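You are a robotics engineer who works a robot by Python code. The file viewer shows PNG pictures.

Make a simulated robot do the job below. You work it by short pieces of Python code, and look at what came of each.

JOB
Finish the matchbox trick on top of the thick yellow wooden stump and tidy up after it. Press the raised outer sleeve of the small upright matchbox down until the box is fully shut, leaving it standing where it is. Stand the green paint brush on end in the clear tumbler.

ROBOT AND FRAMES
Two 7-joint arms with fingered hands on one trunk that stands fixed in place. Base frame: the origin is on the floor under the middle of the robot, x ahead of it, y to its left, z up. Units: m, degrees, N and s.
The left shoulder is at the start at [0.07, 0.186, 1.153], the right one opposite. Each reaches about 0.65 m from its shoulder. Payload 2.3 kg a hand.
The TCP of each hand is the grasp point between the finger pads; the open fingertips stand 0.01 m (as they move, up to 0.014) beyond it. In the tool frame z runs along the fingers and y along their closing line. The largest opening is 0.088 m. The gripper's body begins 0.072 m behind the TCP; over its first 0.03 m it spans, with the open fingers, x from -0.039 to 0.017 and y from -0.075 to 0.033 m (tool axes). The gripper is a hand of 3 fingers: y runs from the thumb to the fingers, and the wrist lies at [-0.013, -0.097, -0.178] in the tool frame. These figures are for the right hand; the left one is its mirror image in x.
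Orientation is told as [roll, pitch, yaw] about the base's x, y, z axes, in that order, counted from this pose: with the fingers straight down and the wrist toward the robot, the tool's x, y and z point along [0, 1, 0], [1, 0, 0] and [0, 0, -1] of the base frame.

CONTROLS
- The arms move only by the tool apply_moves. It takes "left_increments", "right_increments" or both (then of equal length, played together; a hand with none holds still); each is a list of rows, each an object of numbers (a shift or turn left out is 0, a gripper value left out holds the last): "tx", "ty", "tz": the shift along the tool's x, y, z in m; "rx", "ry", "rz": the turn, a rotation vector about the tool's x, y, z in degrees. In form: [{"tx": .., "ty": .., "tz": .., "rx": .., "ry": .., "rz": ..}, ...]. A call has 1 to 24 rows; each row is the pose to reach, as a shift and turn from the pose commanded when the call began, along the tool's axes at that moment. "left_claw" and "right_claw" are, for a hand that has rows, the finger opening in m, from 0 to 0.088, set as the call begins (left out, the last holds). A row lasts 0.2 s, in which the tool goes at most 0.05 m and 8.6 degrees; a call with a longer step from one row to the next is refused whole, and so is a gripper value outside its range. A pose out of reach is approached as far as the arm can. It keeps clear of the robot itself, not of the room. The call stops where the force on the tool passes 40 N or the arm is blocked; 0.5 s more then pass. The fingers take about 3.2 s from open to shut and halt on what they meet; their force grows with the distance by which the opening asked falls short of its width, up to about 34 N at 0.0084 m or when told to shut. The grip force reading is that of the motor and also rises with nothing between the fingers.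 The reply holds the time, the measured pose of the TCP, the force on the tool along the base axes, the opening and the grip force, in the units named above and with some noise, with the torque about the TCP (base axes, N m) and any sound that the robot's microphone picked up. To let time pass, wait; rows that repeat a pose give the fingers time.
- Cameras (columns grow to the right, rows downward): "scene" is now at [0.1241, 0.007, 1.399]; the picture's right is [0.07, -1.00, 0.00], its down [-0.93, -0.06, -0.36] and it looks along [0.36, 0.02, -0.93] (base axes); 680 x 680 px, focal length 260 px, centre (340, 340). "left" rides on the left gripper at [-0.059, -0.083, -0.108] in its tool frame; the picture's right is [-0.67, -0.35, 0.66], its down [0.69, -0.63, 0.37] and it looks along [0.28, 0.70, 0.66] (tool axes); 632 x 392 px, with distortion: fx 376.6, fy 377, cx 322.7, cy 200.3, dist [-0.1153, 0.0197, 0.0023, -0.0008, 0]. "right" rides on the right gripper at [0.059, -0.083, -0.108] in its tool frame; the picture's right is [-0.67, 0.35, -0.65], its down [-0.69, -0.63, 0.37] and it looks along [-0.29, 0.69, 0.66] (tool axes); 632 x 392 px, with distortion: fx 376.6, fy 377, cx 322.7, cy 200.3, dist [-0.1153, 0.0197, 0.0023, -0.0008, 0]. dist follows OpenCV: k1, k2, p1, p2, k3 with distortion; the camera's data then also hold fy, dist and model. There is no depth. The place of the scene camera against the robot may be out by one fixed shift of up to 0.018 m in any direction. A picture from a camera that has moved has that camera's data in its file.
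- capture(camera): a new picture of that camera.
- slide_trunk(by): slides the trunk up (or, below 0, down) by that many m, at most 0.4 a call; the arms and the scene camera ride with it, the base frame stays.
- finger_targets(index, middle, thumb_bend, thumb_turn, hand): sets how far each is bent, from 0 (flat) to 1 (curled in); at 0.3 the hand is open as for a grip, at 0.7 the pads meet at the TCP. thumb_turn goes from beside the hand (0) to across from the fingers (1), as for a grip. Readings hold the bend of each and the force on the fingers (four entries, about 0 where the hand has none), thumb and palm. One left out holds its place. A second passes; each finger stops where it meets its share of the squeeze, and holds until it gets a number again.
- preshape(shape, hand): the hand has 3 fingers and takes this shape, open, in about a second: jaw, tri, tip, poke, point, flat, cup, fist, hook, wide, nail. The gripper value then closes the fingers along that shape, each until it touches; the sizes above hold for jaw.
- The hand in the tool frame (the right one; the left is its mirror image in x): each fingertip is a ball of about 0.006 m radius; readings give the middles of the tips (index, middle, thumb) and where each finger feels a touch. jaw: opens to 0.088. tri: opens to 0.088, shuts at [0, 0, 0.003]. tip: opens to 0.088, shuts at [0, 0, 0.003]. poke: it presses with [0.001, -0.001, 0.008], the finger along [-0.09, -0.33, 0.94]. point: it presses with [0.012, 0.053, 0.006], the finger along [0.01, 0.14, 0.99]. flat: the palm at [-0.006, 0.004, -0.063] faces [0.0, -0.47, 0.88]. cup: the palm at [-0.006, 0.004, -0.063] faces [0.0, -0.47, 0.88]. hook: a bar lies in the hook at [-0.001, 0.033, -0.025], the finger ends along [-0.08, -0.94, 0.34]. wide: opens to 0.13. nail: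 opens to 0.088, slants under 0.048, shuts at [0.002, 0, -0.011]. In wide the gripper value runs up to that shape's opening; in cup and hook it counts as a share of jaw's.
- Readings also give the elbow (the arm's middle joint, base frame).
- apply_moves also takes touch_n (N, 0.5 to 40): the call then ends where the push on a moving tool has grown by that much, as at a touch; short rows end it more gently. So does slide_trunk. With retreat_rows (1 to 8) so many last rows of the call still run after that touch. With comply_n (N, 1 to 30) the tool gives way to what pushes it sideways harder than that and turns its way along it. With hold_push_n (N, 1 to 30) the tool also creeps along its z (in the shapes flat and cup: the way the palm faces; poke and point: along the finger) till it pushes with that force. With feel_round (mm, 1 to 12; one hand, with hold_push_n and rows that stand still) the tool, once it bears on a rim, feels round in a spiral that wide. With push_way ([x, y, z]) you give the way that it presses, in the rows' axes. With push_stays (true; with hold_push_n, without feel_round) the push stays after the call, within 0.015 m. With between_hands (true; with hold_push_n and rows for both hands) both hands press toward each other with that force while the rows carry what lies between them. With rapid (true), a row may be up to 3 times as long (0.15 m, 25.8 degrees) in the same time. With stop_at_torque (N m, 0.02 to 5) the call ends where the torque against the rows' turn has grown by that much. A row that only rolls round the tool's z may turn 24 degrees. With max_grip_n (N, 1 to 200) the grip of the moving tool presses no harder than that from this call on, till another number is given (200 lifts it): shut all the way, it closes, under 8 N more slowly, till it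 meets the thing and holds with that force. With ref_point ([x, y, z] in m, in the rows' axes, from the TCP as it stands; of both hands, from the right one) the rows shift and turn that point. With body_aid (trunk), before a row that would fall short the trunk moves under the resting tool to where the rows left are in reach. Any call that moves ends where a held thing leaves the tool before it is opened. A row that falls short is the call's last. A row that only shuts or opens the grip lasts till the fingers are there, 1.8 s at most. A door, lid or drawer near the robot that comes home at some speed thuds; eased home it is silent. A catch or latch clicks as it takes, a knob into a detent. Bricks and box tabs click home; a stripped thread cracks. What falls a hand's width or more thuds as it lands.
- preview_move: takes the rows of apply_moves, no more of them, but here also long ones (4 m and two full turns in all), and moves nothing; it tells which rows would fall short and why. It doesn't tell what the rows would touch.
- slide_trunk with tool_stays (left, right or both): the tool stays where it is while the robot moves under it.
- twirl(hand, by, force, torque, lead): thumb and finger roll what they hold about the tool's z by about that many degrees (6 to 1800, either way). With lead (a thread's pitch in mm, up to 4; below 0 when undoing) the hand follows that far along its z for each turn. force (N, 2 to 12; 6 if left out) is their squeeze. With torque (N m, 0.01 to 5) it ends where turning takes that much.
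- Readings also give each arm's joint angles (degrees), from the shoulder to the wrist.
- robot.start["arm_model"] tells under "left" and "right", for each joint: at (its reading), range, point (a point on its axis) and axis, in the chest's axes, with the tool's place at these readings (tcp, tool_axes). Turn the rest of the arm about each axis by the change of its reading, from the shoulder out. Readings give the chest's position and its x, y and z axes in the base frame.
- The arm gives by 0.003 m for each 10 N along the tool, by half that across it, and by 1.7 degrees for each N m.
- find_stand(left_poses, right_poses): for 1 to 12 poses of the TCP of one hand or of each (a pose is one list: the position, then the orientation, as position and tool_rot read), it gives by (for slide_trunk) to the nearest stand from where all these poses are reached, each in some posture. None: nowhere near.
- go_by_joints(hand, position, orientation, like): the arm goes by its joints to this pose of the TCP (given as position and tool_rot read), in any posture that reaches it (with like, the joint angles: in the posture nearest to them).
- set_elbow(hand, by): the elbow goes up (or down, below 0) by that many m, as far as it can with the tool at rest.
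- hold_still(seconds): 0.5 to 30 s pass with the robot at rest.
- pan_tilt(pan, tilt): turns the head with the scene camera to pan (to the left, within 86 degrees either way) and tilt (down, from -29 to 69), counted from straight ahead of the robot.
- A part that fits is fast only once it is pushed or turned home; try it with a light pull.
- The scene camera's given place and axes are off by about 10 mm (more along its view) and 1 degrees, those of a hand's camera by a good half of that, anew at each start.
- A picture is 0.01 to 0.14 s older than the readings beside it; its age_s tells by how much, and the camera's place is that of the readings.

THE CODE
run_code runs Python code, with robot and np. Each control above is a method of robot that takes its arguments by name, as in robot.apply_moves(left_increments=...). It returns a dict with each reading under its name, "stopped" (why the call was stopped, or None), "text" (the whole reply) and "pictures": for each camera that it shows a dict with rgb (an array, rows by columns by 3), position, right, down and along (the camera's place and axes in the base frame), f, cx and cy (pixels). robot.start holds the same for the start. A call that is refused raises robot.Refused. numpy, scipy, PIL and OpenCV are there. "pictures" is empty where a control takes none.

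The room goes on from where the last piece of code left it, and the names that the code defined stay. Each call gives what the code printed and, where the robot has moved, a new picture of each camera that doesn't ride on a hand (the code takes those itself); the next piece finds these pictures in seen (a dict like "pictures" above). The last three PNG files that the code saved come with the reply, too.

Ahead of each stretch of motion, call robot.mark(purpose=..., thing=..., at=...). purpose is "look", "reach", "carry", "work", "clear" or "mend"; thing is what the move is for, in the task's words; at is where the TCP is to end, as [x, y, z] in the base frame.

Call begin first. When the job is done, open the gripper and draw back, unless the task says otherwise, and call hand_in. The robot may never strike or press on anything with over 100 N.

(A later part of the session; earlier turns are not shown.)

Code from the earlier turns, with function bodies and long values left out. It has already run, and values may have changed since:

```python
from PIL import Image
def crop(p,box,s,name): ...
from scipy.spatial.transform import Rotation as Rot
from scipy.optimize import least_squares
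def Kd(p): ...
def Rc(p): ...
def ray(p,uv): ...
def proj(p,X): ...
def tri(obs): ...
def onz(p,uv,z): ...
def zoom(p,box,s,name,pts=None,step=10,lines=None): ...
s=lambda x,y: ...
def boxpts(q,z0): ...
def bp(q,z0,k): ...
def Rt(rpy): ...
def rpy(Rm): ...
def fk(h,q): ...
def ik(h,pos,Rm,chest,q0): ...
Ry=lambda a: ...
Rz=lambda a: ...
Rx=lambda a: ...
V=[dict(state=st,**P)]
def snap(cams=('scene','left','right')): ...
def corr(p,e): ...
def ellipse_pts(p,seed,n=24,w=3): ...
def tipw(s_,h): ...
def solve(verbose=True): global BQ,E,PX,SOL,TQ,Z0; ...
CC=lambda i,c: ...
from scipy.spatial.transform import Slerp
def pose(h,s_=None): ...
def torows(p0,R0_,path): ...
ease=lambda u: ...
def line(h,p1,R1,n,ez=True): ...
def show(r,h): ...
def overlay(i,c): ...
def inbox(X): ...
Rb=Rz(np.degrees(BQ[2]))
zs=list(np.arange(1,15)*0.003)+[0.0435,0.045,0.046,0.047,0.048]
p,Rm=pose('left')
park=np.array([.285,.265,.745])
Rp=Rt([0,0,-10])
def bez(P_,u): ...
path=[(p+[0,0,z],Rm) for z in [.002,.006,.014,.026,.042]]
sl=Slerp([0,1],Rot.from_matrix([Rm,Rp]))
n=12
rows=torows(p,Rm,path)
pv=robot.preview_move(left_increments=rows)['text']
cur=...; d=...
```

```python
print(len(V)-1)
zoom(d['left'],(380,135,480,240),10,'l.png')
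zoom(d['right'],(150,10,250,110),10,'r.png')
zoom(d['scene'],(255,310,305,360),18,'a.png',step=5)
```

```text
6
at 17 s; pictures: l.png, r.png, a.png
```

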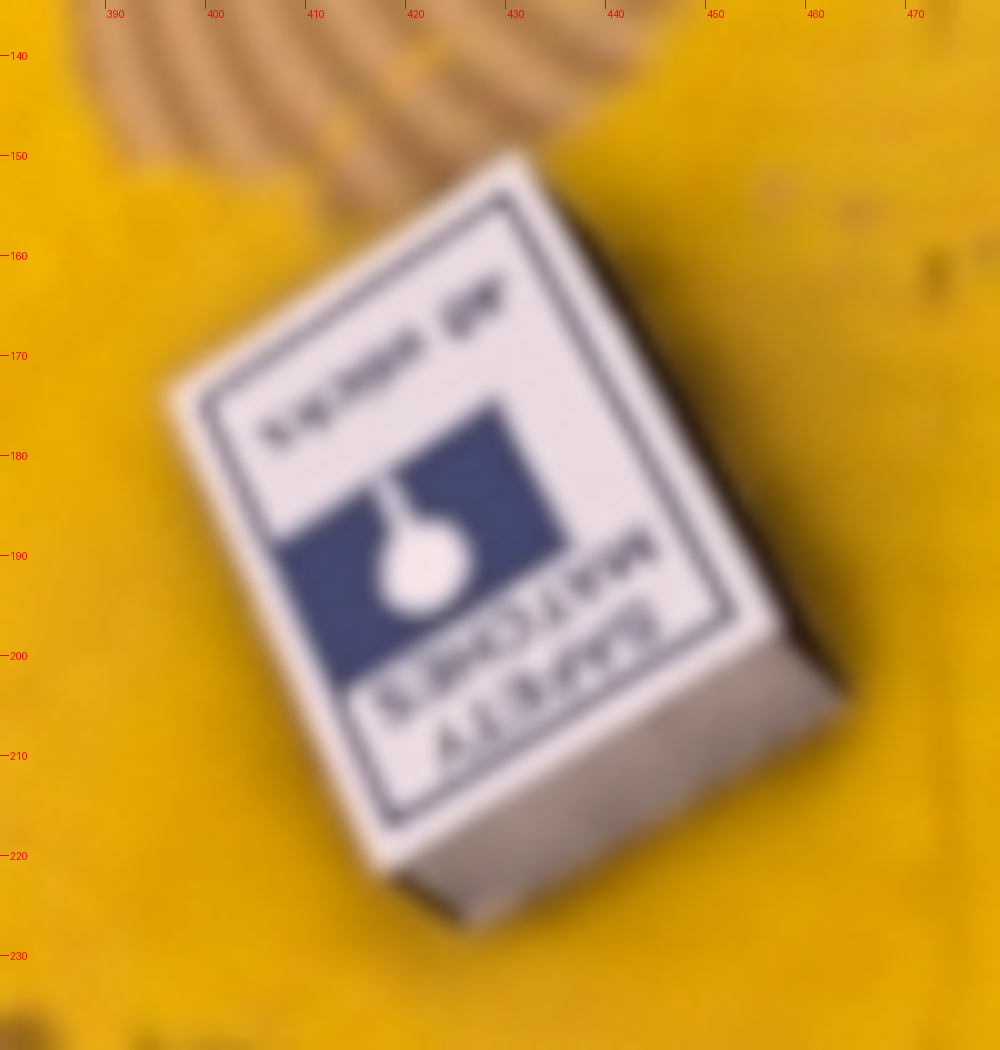

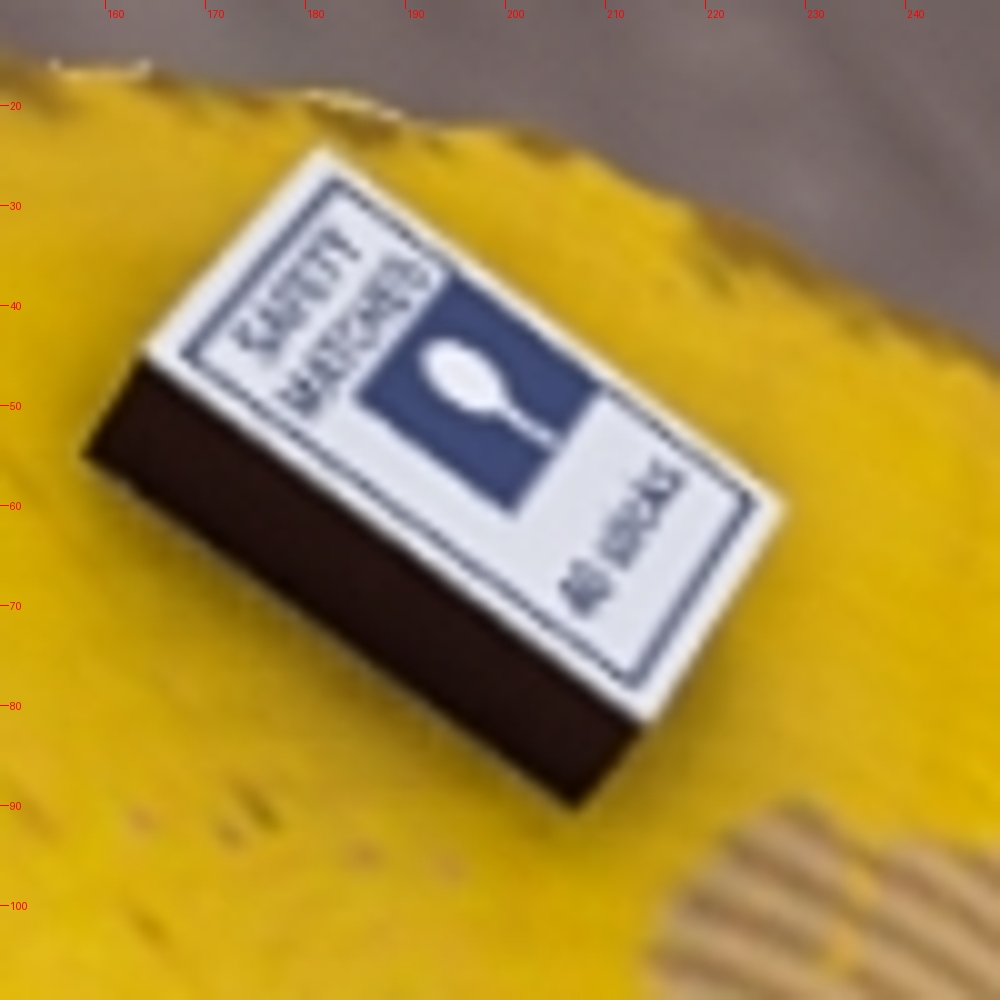

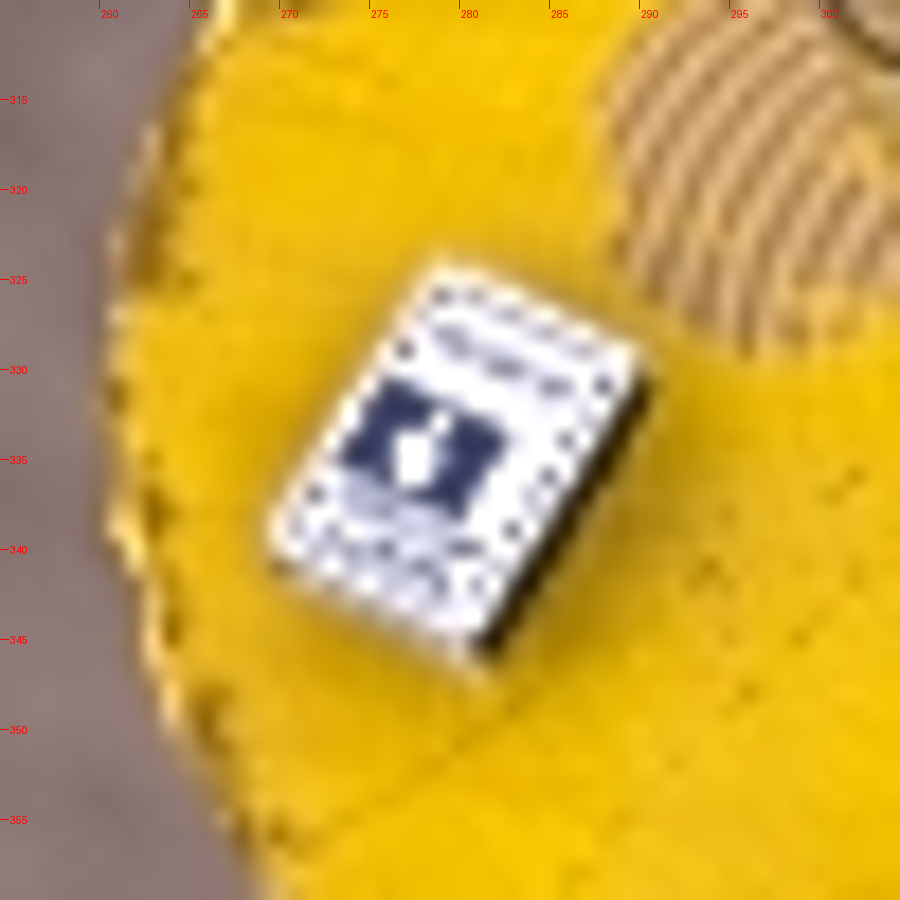

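```python
DIM=np.array([.0364,.0151,.0533]); HOME=np.array([BQ[0],BQ[1],Z0]); HYAW=np.degrees(BQ[2])
def fitbox(obs,c0,Rb0):
    def f(x):
        Rm=Rot.from_rotvec(x[3:]).as_matrix()@Rb0
        return np.concatenate([proj(CC(i,c),x[:3]+Rm@(np.array(k)*DIM/2))[0]-uv for i,c,k,uv in obs])
    r=least_squares(f,np.r_[c0,0,0,0],x_scale=.01); Rm=Rot.from_rotvec(r.x[3:]).as_matrix()@Rb0
    print('centre',r.x[:3],'u',Rm[:,0],'n',Rm[:,1],'up',Rm[:,2],'yaw',np.degrees(np.arctan2(Rm[1,0],Rm[0,0])).round(1),'res',np.abs(r.fun).max().round(1))
    return r.x[:3],Rm
ob=[(6,'left',k,uv) for k,uv in [((1,-1,1),(417.3,223.2)),((-1,-1,1),(458,197.5)),((-1,-1,-1),(431.3,149)),((1,-1,-1),(395.3,173.7)),((1,1,1),(426.7,228)),((-1,1,1),(465,204.5))]]
ob+=[(6,'right',k,uv) for k,uv in [((1,-1,1),(181.8,23.7)),((-1,-1,1),(163.2,44.3)),((-1,-1,-1),(214.6,82.4)),((1,-1,-1),(228.4,60)),((-1,1,1),(157,55.3)),((-1,1,-1),(207,91.3))]]
ob+=[(6,'scene',k,uv) for k,uv in [((1,-1,1),(269,339.8)),((-1,-1,1),(280.3,345.3)),((-1,-1,-1),(290.3,329)),((1,-1,-1),(278.8,323.5))]]
bc,bR=fitbox(ob,[.37,.195,.594],Rz(65)@Rx(-90))
for c in ['left','right','scene']:
    print(c,np.mean([onz(CC(i,c),uv,Z0+.015) for i,cc,k,uv in ob if cc==c and k[1]==-1],0))
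for uv in [(261,330),(263,345),(268,358),(275,368)]: print('edge',onz(CC(6,'scene'),uv,Z0))
byaw=np.degrees(np.arctan2(bR[1,0],bR[0,0]))
g=bc+bR[:,2]*.012; g[2]=Z0+.0095
for al in [35,45,55]:
    q=np.array(cur['left_joint angles'])
    Rg=Rt([0,0,byaw])@Ry(-al); Rs=Rt([0,0,HYAW])@Ry(90-al)
    for p,Rm in [(g-Rg[:,2]*.04,Rg),(g,Rg),(g+[0,0,.05],Rt([0,0,55])),(np.array([.366,.19,Z0+.04]),Rs),(np.array([.366,.19,Z0+.04]),Rt([0,0,HYAW]))]:
        q,e,pts=ik('left',np.array(p),Rm,np.array(cur['chest position']),q)
        print(al,np.round(p,3),rpy(Rm).round(),'z',Rm[:,2].round(2),q.round(),round(e,3),'elbow',pts[3].round(2),'wrist',pts[5].round(2),'cam',(p+Rm@[-.059,-.083,-.108]).round(3))
```

```text
centre [0.3827 0.201  0.5951] u [0.3734 0.9276 0.0054] n [ 0.0074  0.0028 -1.    ] up [-0.9276  0.3735 -0.0058] yaw 68.1 res 1.2
left [0.3832 0.201  0.6017]
right [0.3834 0.2023 0.6017]
scene [0.3831 0.2019 0.6017]
edge [0.3984 0.262  0.5867]
edge [0.3532 0.2481 0.5867]
edge [0.3163 0.2276 0.5867]
edge [0.2894 0.2036 0.5867]
35 [0.35  0.214 0.629] [-35.  -0.  68.] z [ 0.53 -0.21 -0.82] [ 70.  24.  28. 105.  11.  85.  34.] 0.001 elbow [0.26 0.27 0.95] wrist [0.21 0.17 0.77] cam [0.307 0.142 0.751]
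35 [0.372 0.205 0.596] [-35.  -0.  68.] z [ 0.53 -0.21 -0.82] [64. 19. 30. 90. 13. 77. 32.] 0.0 elbow [0.26 0.25 0.92] wrist [0.23 0.16 0.73] cam [0.328 0.134 0.718]
35 [0.372 0.205 0.646] [ 0.  0. 55.] z [ 0.  0. -1.] [ 86.  18.  33.  98.  50.  68. -19.] 0.0 elbow [0.29 0.25 1.  ] wrist [0.31 0.13 0.82] cam [0.372 0.104 0.754]
35 [0.366 0.19  0.627] [55.  0. 45.] z [-0.58  0.58 -0.57] [  52.  -16.   40.   12.   73.   90. -103.] 2.018 elbow [0.23 0.11 0.89] wrist [0.38 0.03 0.76] cam [0.394 0.045 0.64 ]
35 [0.366 0.19  0.627] [ 0.  0. 45.] z [ 0.  0. -1.] [ 48. -15.  44.   2.  74.  63. -81.] 9.42 elbow [0.22 0.11 0.88] wrist [0.38 0.07 0.75] cam [0.35  0.09  0.735]
45 [0.345 0.216 0.624] [-45.   0.  68.] z [ 0.66 -0.26 -0.71] [ 61.  26.  29. 100.  -1.  91.  41.] 0.001 elbow [0.24 0.28 0.92] wrist [0.18 0.18 0.74] cam [0.282 0.152 0.743]
45 [0.372 0.205 0.596] [-45.   0.  68.] z [ 0.66 -0.26 -0.71] [57. 21. 32. 86.  2. 82. 40.] 0.0 elbow [0.24 0.26 0.9 ] wrist [0.21 0.17 0.71] cam [0.308 0.141 0.714]
45 [0.372 0.205 0.646] [ 0.  0. 55.] z [ 0.  0. -1.] [ 84.  21.  37.  98.  48.  71. -22.] 0.001 elbow [0.28 0.26 1.  ] wrist [0.31 0.13 0.82] cam [0.372 0.104 0.754]
45 [0.366 0.19  0.627] [45.  0. 45.] z [-0.5   0.5  -0.71] [ 55. -12.  48.  21.  67.  89. -95.] 0.006 elbow [0.24 0.12 0.9 ] wrist [0.38 0.04 0.76] cam [0.391 0.048 0.661]
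45 [0.366 0.19  0.627] [ 0.  0. 45.] z [ 0.  0. -1.] [ 64.  32.  60.  98.  28.  80. -40.] 0.001 elbow [0.25 0.29 0.94] wrist [0.29 0.13 0.8 ] cam [0.35  0.09  0.735]
55 [0.341 0.218 0.619] [-55.   0.  68.] z [ 0.76 -0.31 -0.57] [ 52.  26.  30.  92. -10.  95.  49.] 0.001 elbow [0.23 0.27 0.89] wrist [0.16 0.18 0.71] cam [0.259 0.161 0.729]
55 [0.372 0.205 0.596] [-55.   0.  68.] z [ 0.76 -0.31 -0.57] [50. 20. 33. 78. -7. 86. 49.] 0.0 elbow [0.22 0.25 0.88] wrist [0.19 0.17 0.69] cam [0.29  0.149 0.706]
55 [0.372 0.205 0.646] [ 0.  0. 55.] z [ 0.  0. -1.] [ 82.  23.  40.  98.  46.  72. -23.] 0.001 elbow [0.28 0.26 0.99] wrist [0.31 0.13 0.82] cam [0.372 0.104 0.754]
55 [0.366 0.19  0.627] [35.  0. 45.] z [-0.41  0.4  -0.82] [ 67.   1.  47.  55.  68.  86. -72.] 0.001 elbow [0.27 0.17 0.94] wrist [0.36 0.06 0.78] cam [0.386 0.053 0.681]
55 [0.366 0.19  0.627] [ 0.  0. 45.] z [ 0.  0. -1.] [ 71.  28.  50.  98.  33.  76. -33.] 0.0 elbow [0.26 0.28 0.96] wrist [0.29 0.13 0.8 ] cam [0.35  0.09  0.735]
at 17 s; pictures: none, as the robot has not moved
```

```python
bc=np.array([.3830,.2013,Z0+.0075]); up=np.array([-np.sin(np.radians(byaw)),np.cos(np.radians(byaw)),0])
AL=55; Rg=Rt([0,0,byaw])@Ry(-AL)
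pin=bc+up*.013; pin[2]=Z0+.009
g=pin-Rg[:,2]*.003
robot.mark(purpose='mend',thing='fallen matchbox',at=list(map(float,g)))
cur=robot.preshape(shape='tip',hand='left'); show(cur,'left')
d=snap(); zoom(d['left'],(0,0,632,392),2,'l.png',step=50); zoom(d['scene'],(170,300,270,400),9,'a.png')
```

```text
stopped None
t: 18.2
left_position: [0.2843, 0.2649, 0.7464]
left_tool_rot: [-0.5, 0.3, -10.0]
left_contact_force: [-0.5, 1.0, -0.5]
left_ft_torque: [-0.01, 0.02, 0.0]
left_finger_gap: 0.0819
left_finger_force: 0.0
left_shape: tip
left_bend: [0.31, 0.91, 0.33, 0.98]
left_finger forces: [0.1, 0.0, 0.0, 0.0, 0.0, 0.0]
left_fingertips: [[0.0001, 0.0482, 0.0026], [0.0078, -0.003, -0.0383], [0.0011, -0.0495, 0.0012]]
left_joint angles: [125.9, 31.8, -25.5, 139.6, -39.8, 53.7, -15.0]
left_elbow: [0.2328, 0.3139, 1.1308]
at 20 s; pictures: scene, l.png, a.png
```

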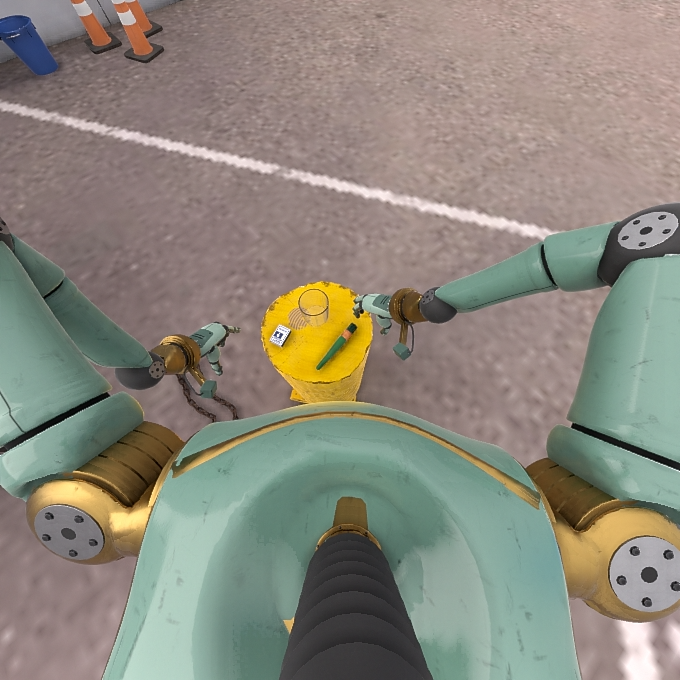

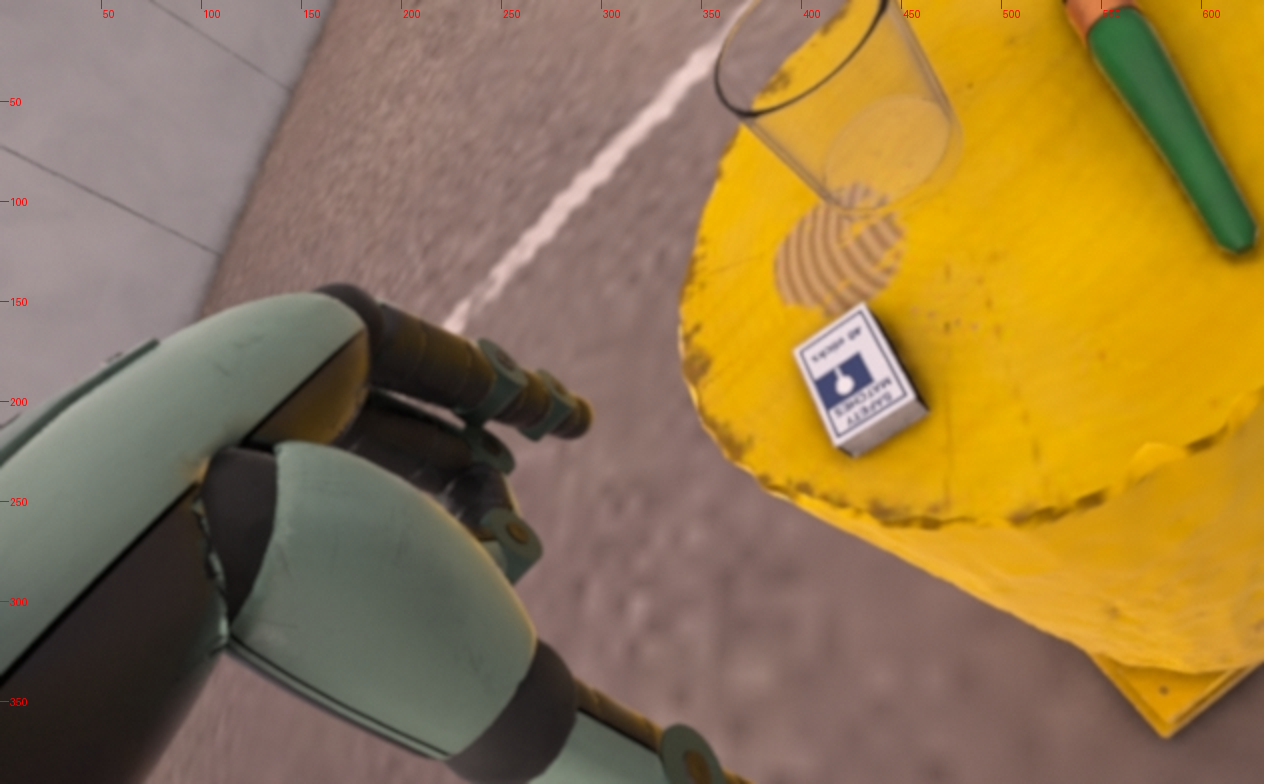

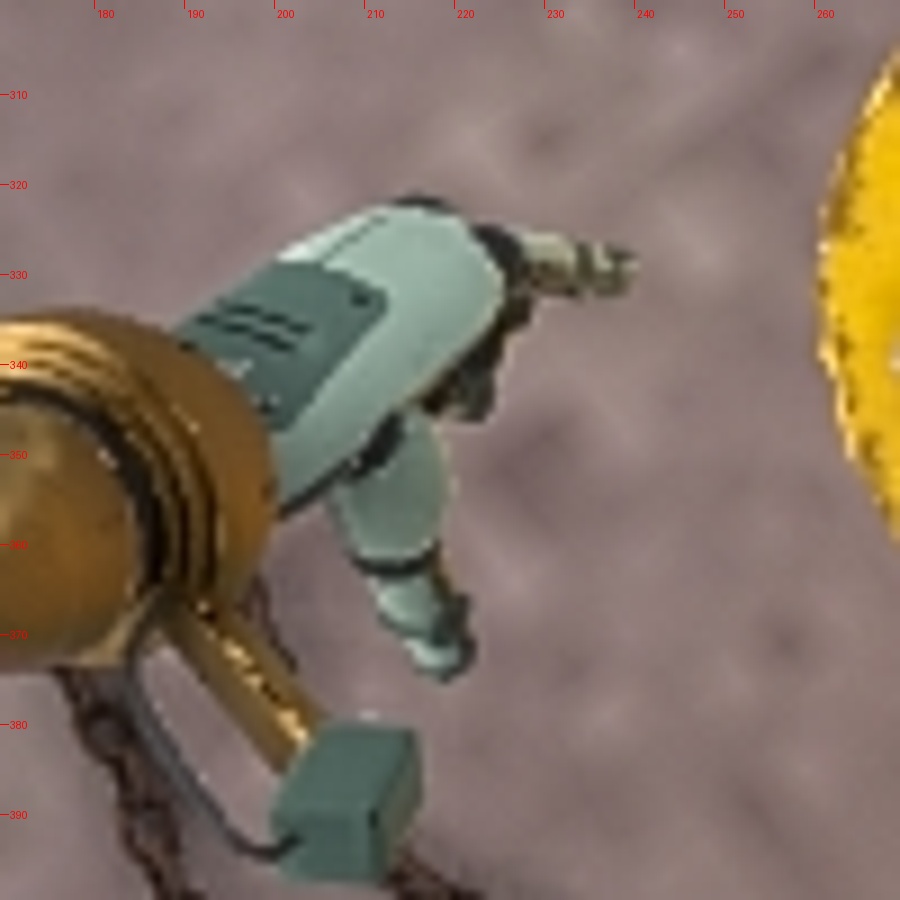

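```python
cur=d['state']; p,Rm=pose('left'); cL=CC(len(V)-1,'left')
for uv,x in [((257,266),.001),((270,273),.001),((256,292),.014),((244,225),.001),((257,233),.001),((285,207),0)]:
    o_,v_=ray(cL,uv); o_=Rm.T@(o_-p); v_=Rm.T@v_; print(uv,o_+v_*(x-o_[0])/v_[0])
pin=bc+up*.0155; pin[2]=Z0+.009; g=pin-Rg[:,2]*.003
pre=g+up*.012+[0,0,.025]
sl=Slerp([0,1],Rot.from_matrix([Rm,Rg])); n=18
path=[(bez([p,pre+up*.025+[0,0,.05],pre],ease(i/n)),sl(min(1,ease(i/n))).as_matrix()) for i in range(1,n+1)]
rows=torows(p,Rm,path)
Rs=Rt([0,0,HYAW])@Ry(90-AL)
print(robot.preview_move(left_increments=rows+torows(p,Rm,[(g,Rg),(g+[0,0,.04],Rg),(np.array([.368,.192,Z0+.06]),Rs),(np.array([.368,.192,Z0+.043]),Rs)]))['text'])
```

```text
(257, 266) [ 0.001   0.0019 -0.0285]
(270, 273) [ 0.001   0.0005 -0.023 ]
(256, 292) [ 0.014   0.0031 -0.0182]
(244, 225) [ 0.001   0.0225 -0.0289]
(257, 233) [ 0.001   0.0208 -0.0229]
(285, 207) [0.     0.0493 0.0024]
every row is in reach
left fingertips at the last pose, as now bent (base frame): [[0.401, 0.227, 0.628], [0.378, 0.178, 0.667], [0.332, 0.157, 0.629]]
at 22 s; pictures: scene
```

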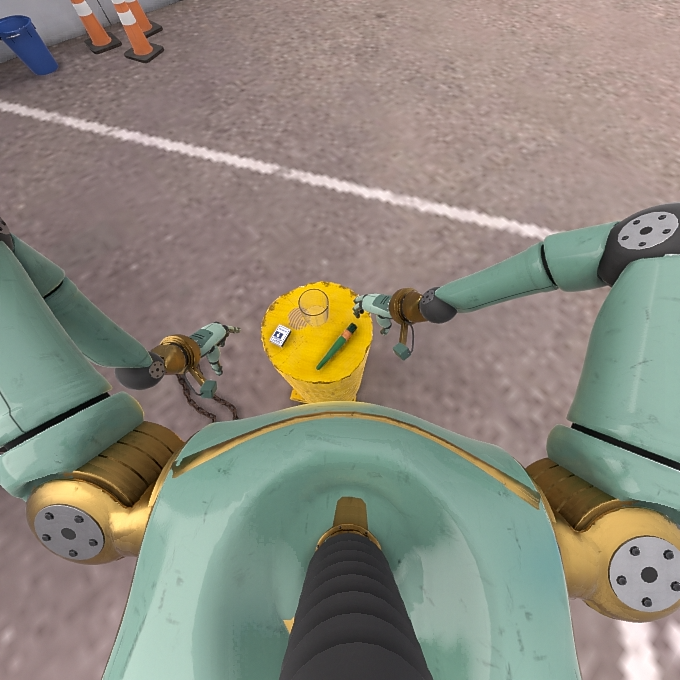

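```python
cur=robot.apply_moves(left_increments=rows,left_claw=0.054); show(cur,'left')
d=snap(); i=len(V)-1
def boxlines(i,c,cen,Rm):
    p=CC(i,c); ln=[]
    import itertools
    cs=list(itertools.product([-1,1],repeat=3))
    for a in cs:
        for b in cs:
            if a<b and sum(x!=y for x,y in zip(a,b))==1: ln.append((proj(p,cen+Rm@(np.array(a)*DIM/2))[0],proj(p,cen+Rm@(np.array(b)*DIM/2))[0]))
    return dict(lines=ln,pts=overlay(i,c)['pts'])
bR=Rz(byaw)@Rx(-90)
print((tipw(d['state'],'left')-bc)@bR)
zoom(d['left'],(200,100,520,392),4,'l.png',**boxlines(i,'left',bc,bR)); zoom(d['right'],(40,0,300,130),5,'r.png',**boxlines(i,'right',bc,bR))
```

```text
stopped None
t: 27.8
left_position: [0.3541, 0.2131, 0.6204]
left_tool_rot: [-54.9, 0.0, 67.8]
left_contact_force: [0.2, 0.3, -0.7]
left_ft_torque: [0.02, 0.01, -0.01]
left_finger_gap: 0.0538
left_finger_force: 0.1
left_shape: tip
left_bend: [0.45, 0.93, 0.47, 1.0]
left_finger forces: [0.0, 0.0, 0.0, 0.1, 0.1, 0.0]
left_fingertips: [[0.0007, 0.0329, 0.0036], [0.0081, -0.0037, -0.0395], [0.0004, -0.033, 0.0021]]
left_joint angles: [46.9, 33.0, 45.3, 91.6, -19.8, 91.4, 37.1]
left_elbow: [0.2066, 0.2968, 0.889]
left joints allow a turn about the tool's z of: [280.0, -110.0]
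[[ 0.033  -0.0236  0.0285]
 [-0.0034 -0.0423  0.0682]
 [-0.0329 -0.0247  0.0299]]
at 28 s; pictures: scene, l.png, r.png
```

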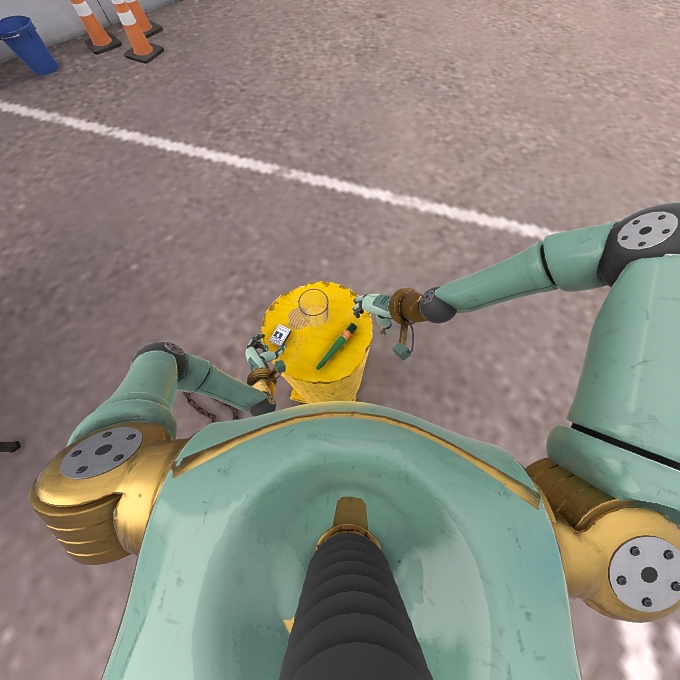

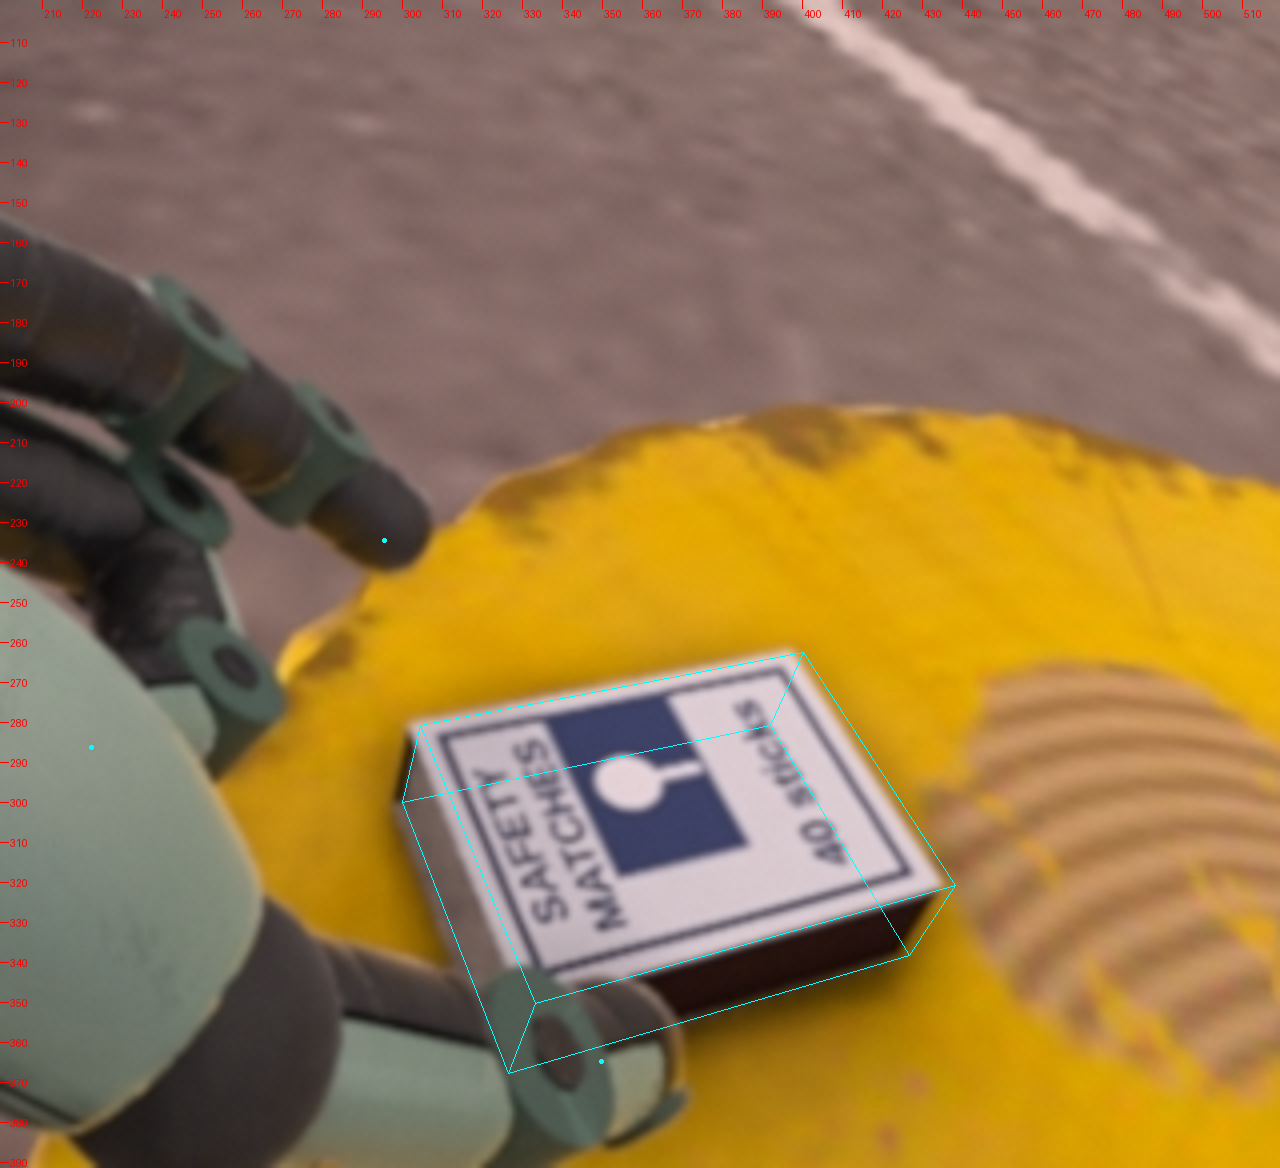

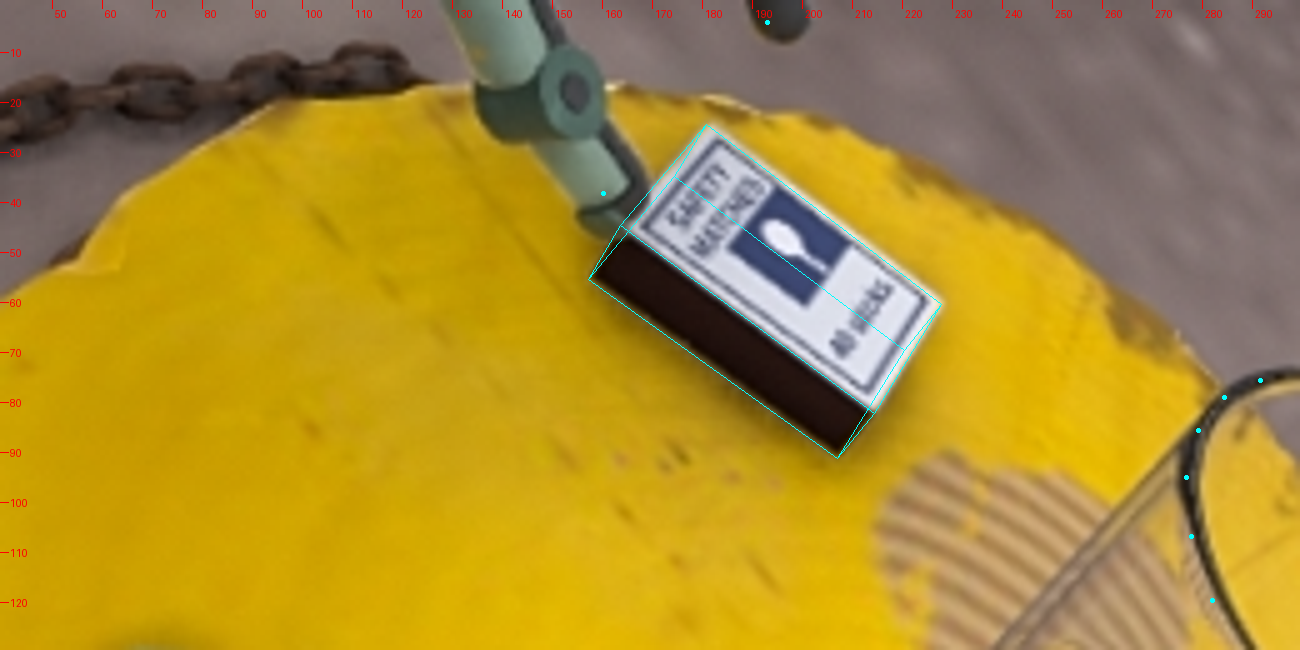

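```python
cur=d['state']; p,Rm=pose('left')
tgt=p+bR@[0,0.0227,-0.015]
cur=robot.apply_moves(left_increments=line('left',tgt,Rm,7),touch_n=3); show(cur,'left')
tb=(tipw(cur,'left')-bc)@bR; print(tb)
if cur['stopped'] is None and abs(tb[0,1]+.001)<.002:
    cur=robot.apply_moves(left_increments=[{}]*4,left_claw=0.0,max_grip_n=4); show(cur,'left')
d=snap(); i=len(V)-1
print((tipw(d['state'],'left')-bc)@bR, d['state']['left_finger forces'])
zoom(d['left'],(200,150,520,392),4,'l.png',**boxlines(i,'left',bc,bR)); zoom(d['right'],(40,0,300,130),5,'r.png',**boxlines(i,'right',bc,bR))
```

```text
stopped None
t: 29.7
left_position: [0.3693, 0.2057, 0.5997]
left_tool_rot: [-54.8, -0.1, 67.6]
left_contact_force: [0.2, -0.1, 0.5]
left_ft_torque: [0.02, 0.04, 0.01]
left_finger_gap: 0.0538
left_finger_force: 0.0
left_shape: tip
left_bend: [0.45, 0.93, 0.47, 1.0]
left_finger forces: [0.0, 0.1, 0.0, 0.1, 0.0, 0.0]
left_fingertips: [[0.0007, 0.0329, 0.0036], [0.0081, -0.0037, -0.0395], [0.0004, -0.033, 0.0021]]
left_joint angles: [44.2, 28.1, 46.6, 80.8, -18.1, 85.9, 38.8]
left_elbow: [0.2013, 0.2773, 0.8746]
left joints allow a turn about the tool's z of: [80.0, -110.0]
[[ 0.0318 -0.0029  0.0115]
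 [-0.0045 -0.0217  0.0513]
 [-0.034  -0.0039  0.0131]]
stopped None
t: 31.5
left_position: [0.3693, 0.2058, 0.5999]
left_tool_rot: [-54.9, -0.3, 67.6]
left_contact_force: [0.1, -0.6, 0.3]
left_mean force: [-0.23, 0.28, 0.02]
left_ft_torque: [-0.04, 0.03, 0.03]
left_finger_gap: 0.0324
left_finger_force: 4.2
left_shape: tip
left_bend: [0.55, 0.97, 0.54, 1.0]
left_finger forces: [3.7, 0.0, 0.0, 0.0, 3.8, 0.1]
left_fingertips: [[-0.0004, 0.0207, 0.0032], [0.0064, -0.0025, -0.0452], [-0.0003, -0.0242, 0.002]]
left_touch: [[0.0002, 0.0177, 0.0032], -, [0.0005, -0.0193, 0.0029]]
left_joint angles: [44.3, 28.1, 46.6, 80.8, -18.1, 85.9, 38.8]
left_elbow: [0.2043, 0.2797, 0.8767]
left joints allow a turn about the tool's z of: [80.0, -110.0]
[[ 0.0197 -0.0043  0.0114]
 [-0.0032 -0.0265  0.0551]
 [-0.0252 -0.0047  0.0128]] [3.7, 0.0, 0.0, 0.0, 3.8, 0.1]
at 32 s; pictures: scene, l.png, r.png
```

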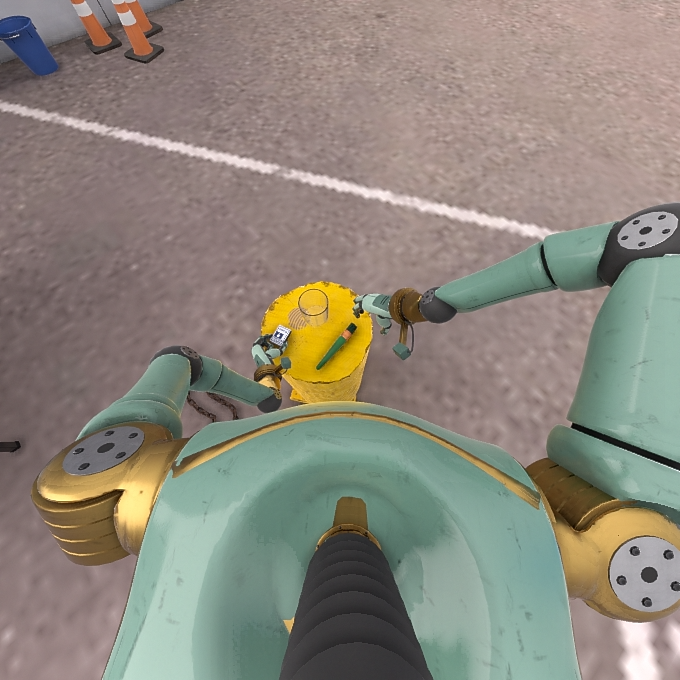

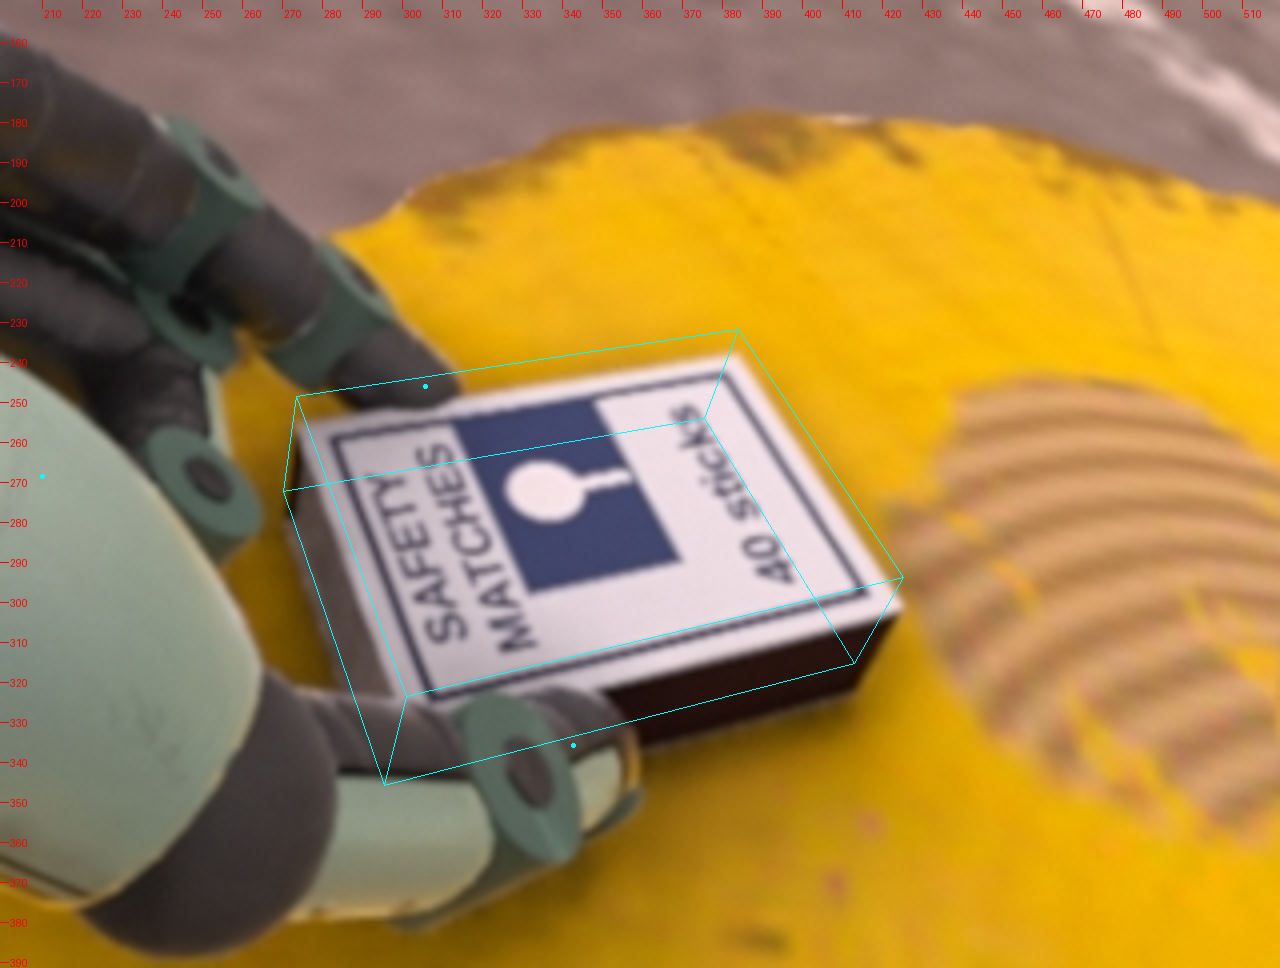

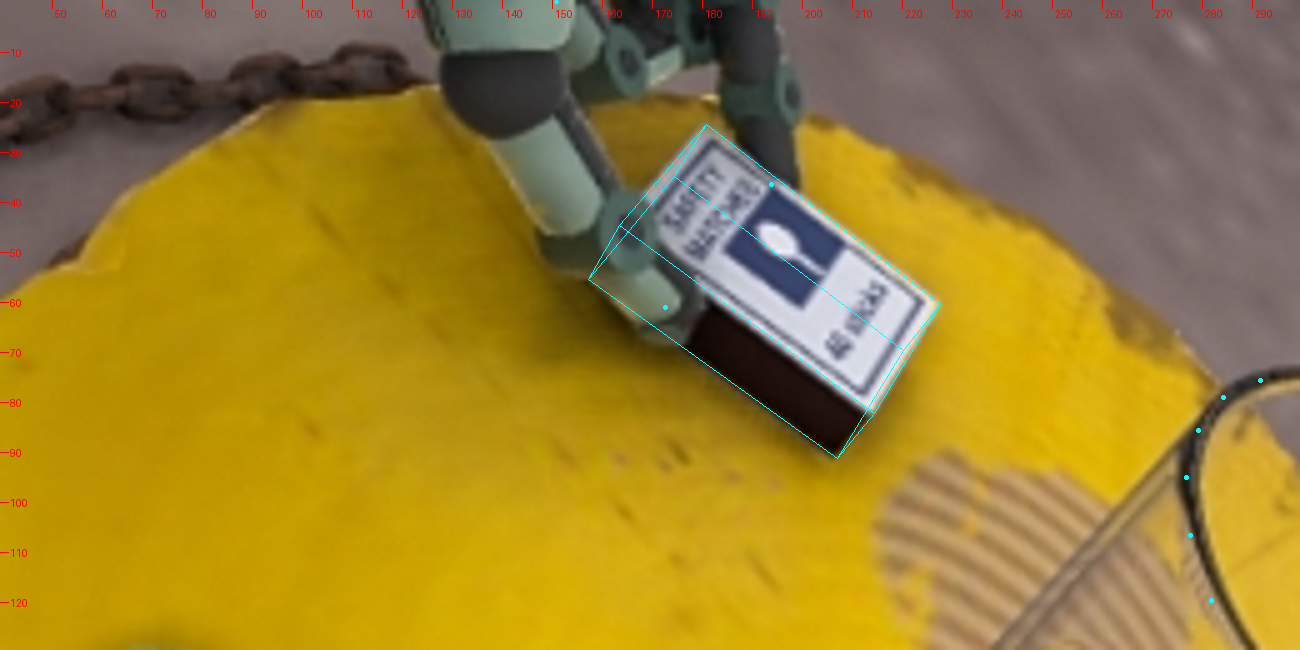

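```python
cur=d['state']; p,Rm=pose('left'); IG=len(V)-1
mid=np.array([.360,.197,Z0+.054])
Rs=Rz(HYAW)@bR.T@Rm; print(rpy(Rs))
sl=Slerp([0,1],Rot.from_matrix([Rm,Rs])); n=20
path=[(p+[0,0,.003],Rm),(p+[0,0,.009],Rm)]
for k in range(1,n+1):
    u=k/n; path.append((bez([p+[0,0,.009],p+[0,0,.05],mid+[0,0,.008],mid],u),sl(min(1,ease(u))).as_matrix()))
rows=torows(p,Rm,path)
import itertools
cs=np.array(list(itertools.product([-1,1],repeat=3)))*DIM/2; ct=(bc+cs@bR.T-p)@Rm
print([round(((pp+ct@RR.T)[:,2].min()-Z0)*1e3) for pp,RR in path])
pv=robot.preview_move(left_increments=rows)['text']; print(pv)
if pv.startswith('every row'):
    robot.mark(purpose='mend',thing='fallen matchbox',at=[.360,.197,float(Z0+.042)])
    cur=robot.apply_moves(left_increments=rows); show(cur,'left')
    d=snap(); i=len(V)-1; p2,R2=pose('left',d['state'])
    c2=p2+R2@Rm.T@(bc-p); B2=R2@Rm.T@bR; print(c2,B2)
    zoom(d['left'],(200,150,520,392),4,'l.png'); zoom(d['right'],(0,0,632,392),2,'r.png',step=50)
```

```text
[35.0975  0.4722 44.9751]
[3, 9, 14, 18, 21, 22, 22, 22, 21, 19, 18, 17, 16, 15, 15, 14, 14, 15, 15, 14, 14, 13]
every row is in reach
left fingertips at the last pose, as now bent (base frame): [[0.374, 0.215, 0.638], [0.372, 0.183, 0.682], [0.342, 0.182, 0.639]]
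stopped None
t: 36.9
left_position: [0.3607, 0.2004, 0.6415]
left_tool_rot: [34.4, 0.5, 45.4]
left_contact_force: [-0.1, 0.2, 0.5]
left_ft_torque: [0.03, -0.01, 0.02]
left_finger_gap: 0.0324
left_finger_force: 4.4
left_shape: tip
left_bend: [0.55, 0.98, 0.54, 1.0]
left_finger forces: [3.8, 0.1, 0.0, 0.1, 3.7, 0.0]
left_fingertips: [[-0.0004, 0.0207, 0.0032], [0.0072, -0.0017, -0.0456], [0.0008, -0.0235, 0.0016]]
left_touch: [[0.0003, 0.0183, 0.0029], -, [-0.0002, -0.0201, 0.0022]]
left_joint angles: [71.1, 7.2, 49.6, 68.4, 64.9, 89.2, -67.5]
left_elbow: [0.282, 0.1949, 0.9488]
left joints allow a turn about the tool's z of: [80.0, -20.0]
[0.3574 0.2049 0.627 ] [[ 0.6983 -0.7157 -0.0083]
 [ 0.7158  0.6983  0.0089]
 [-0.0006 -0.0122  0.9999]]
at 37 s; pictures: scene, l.png, r.png
```

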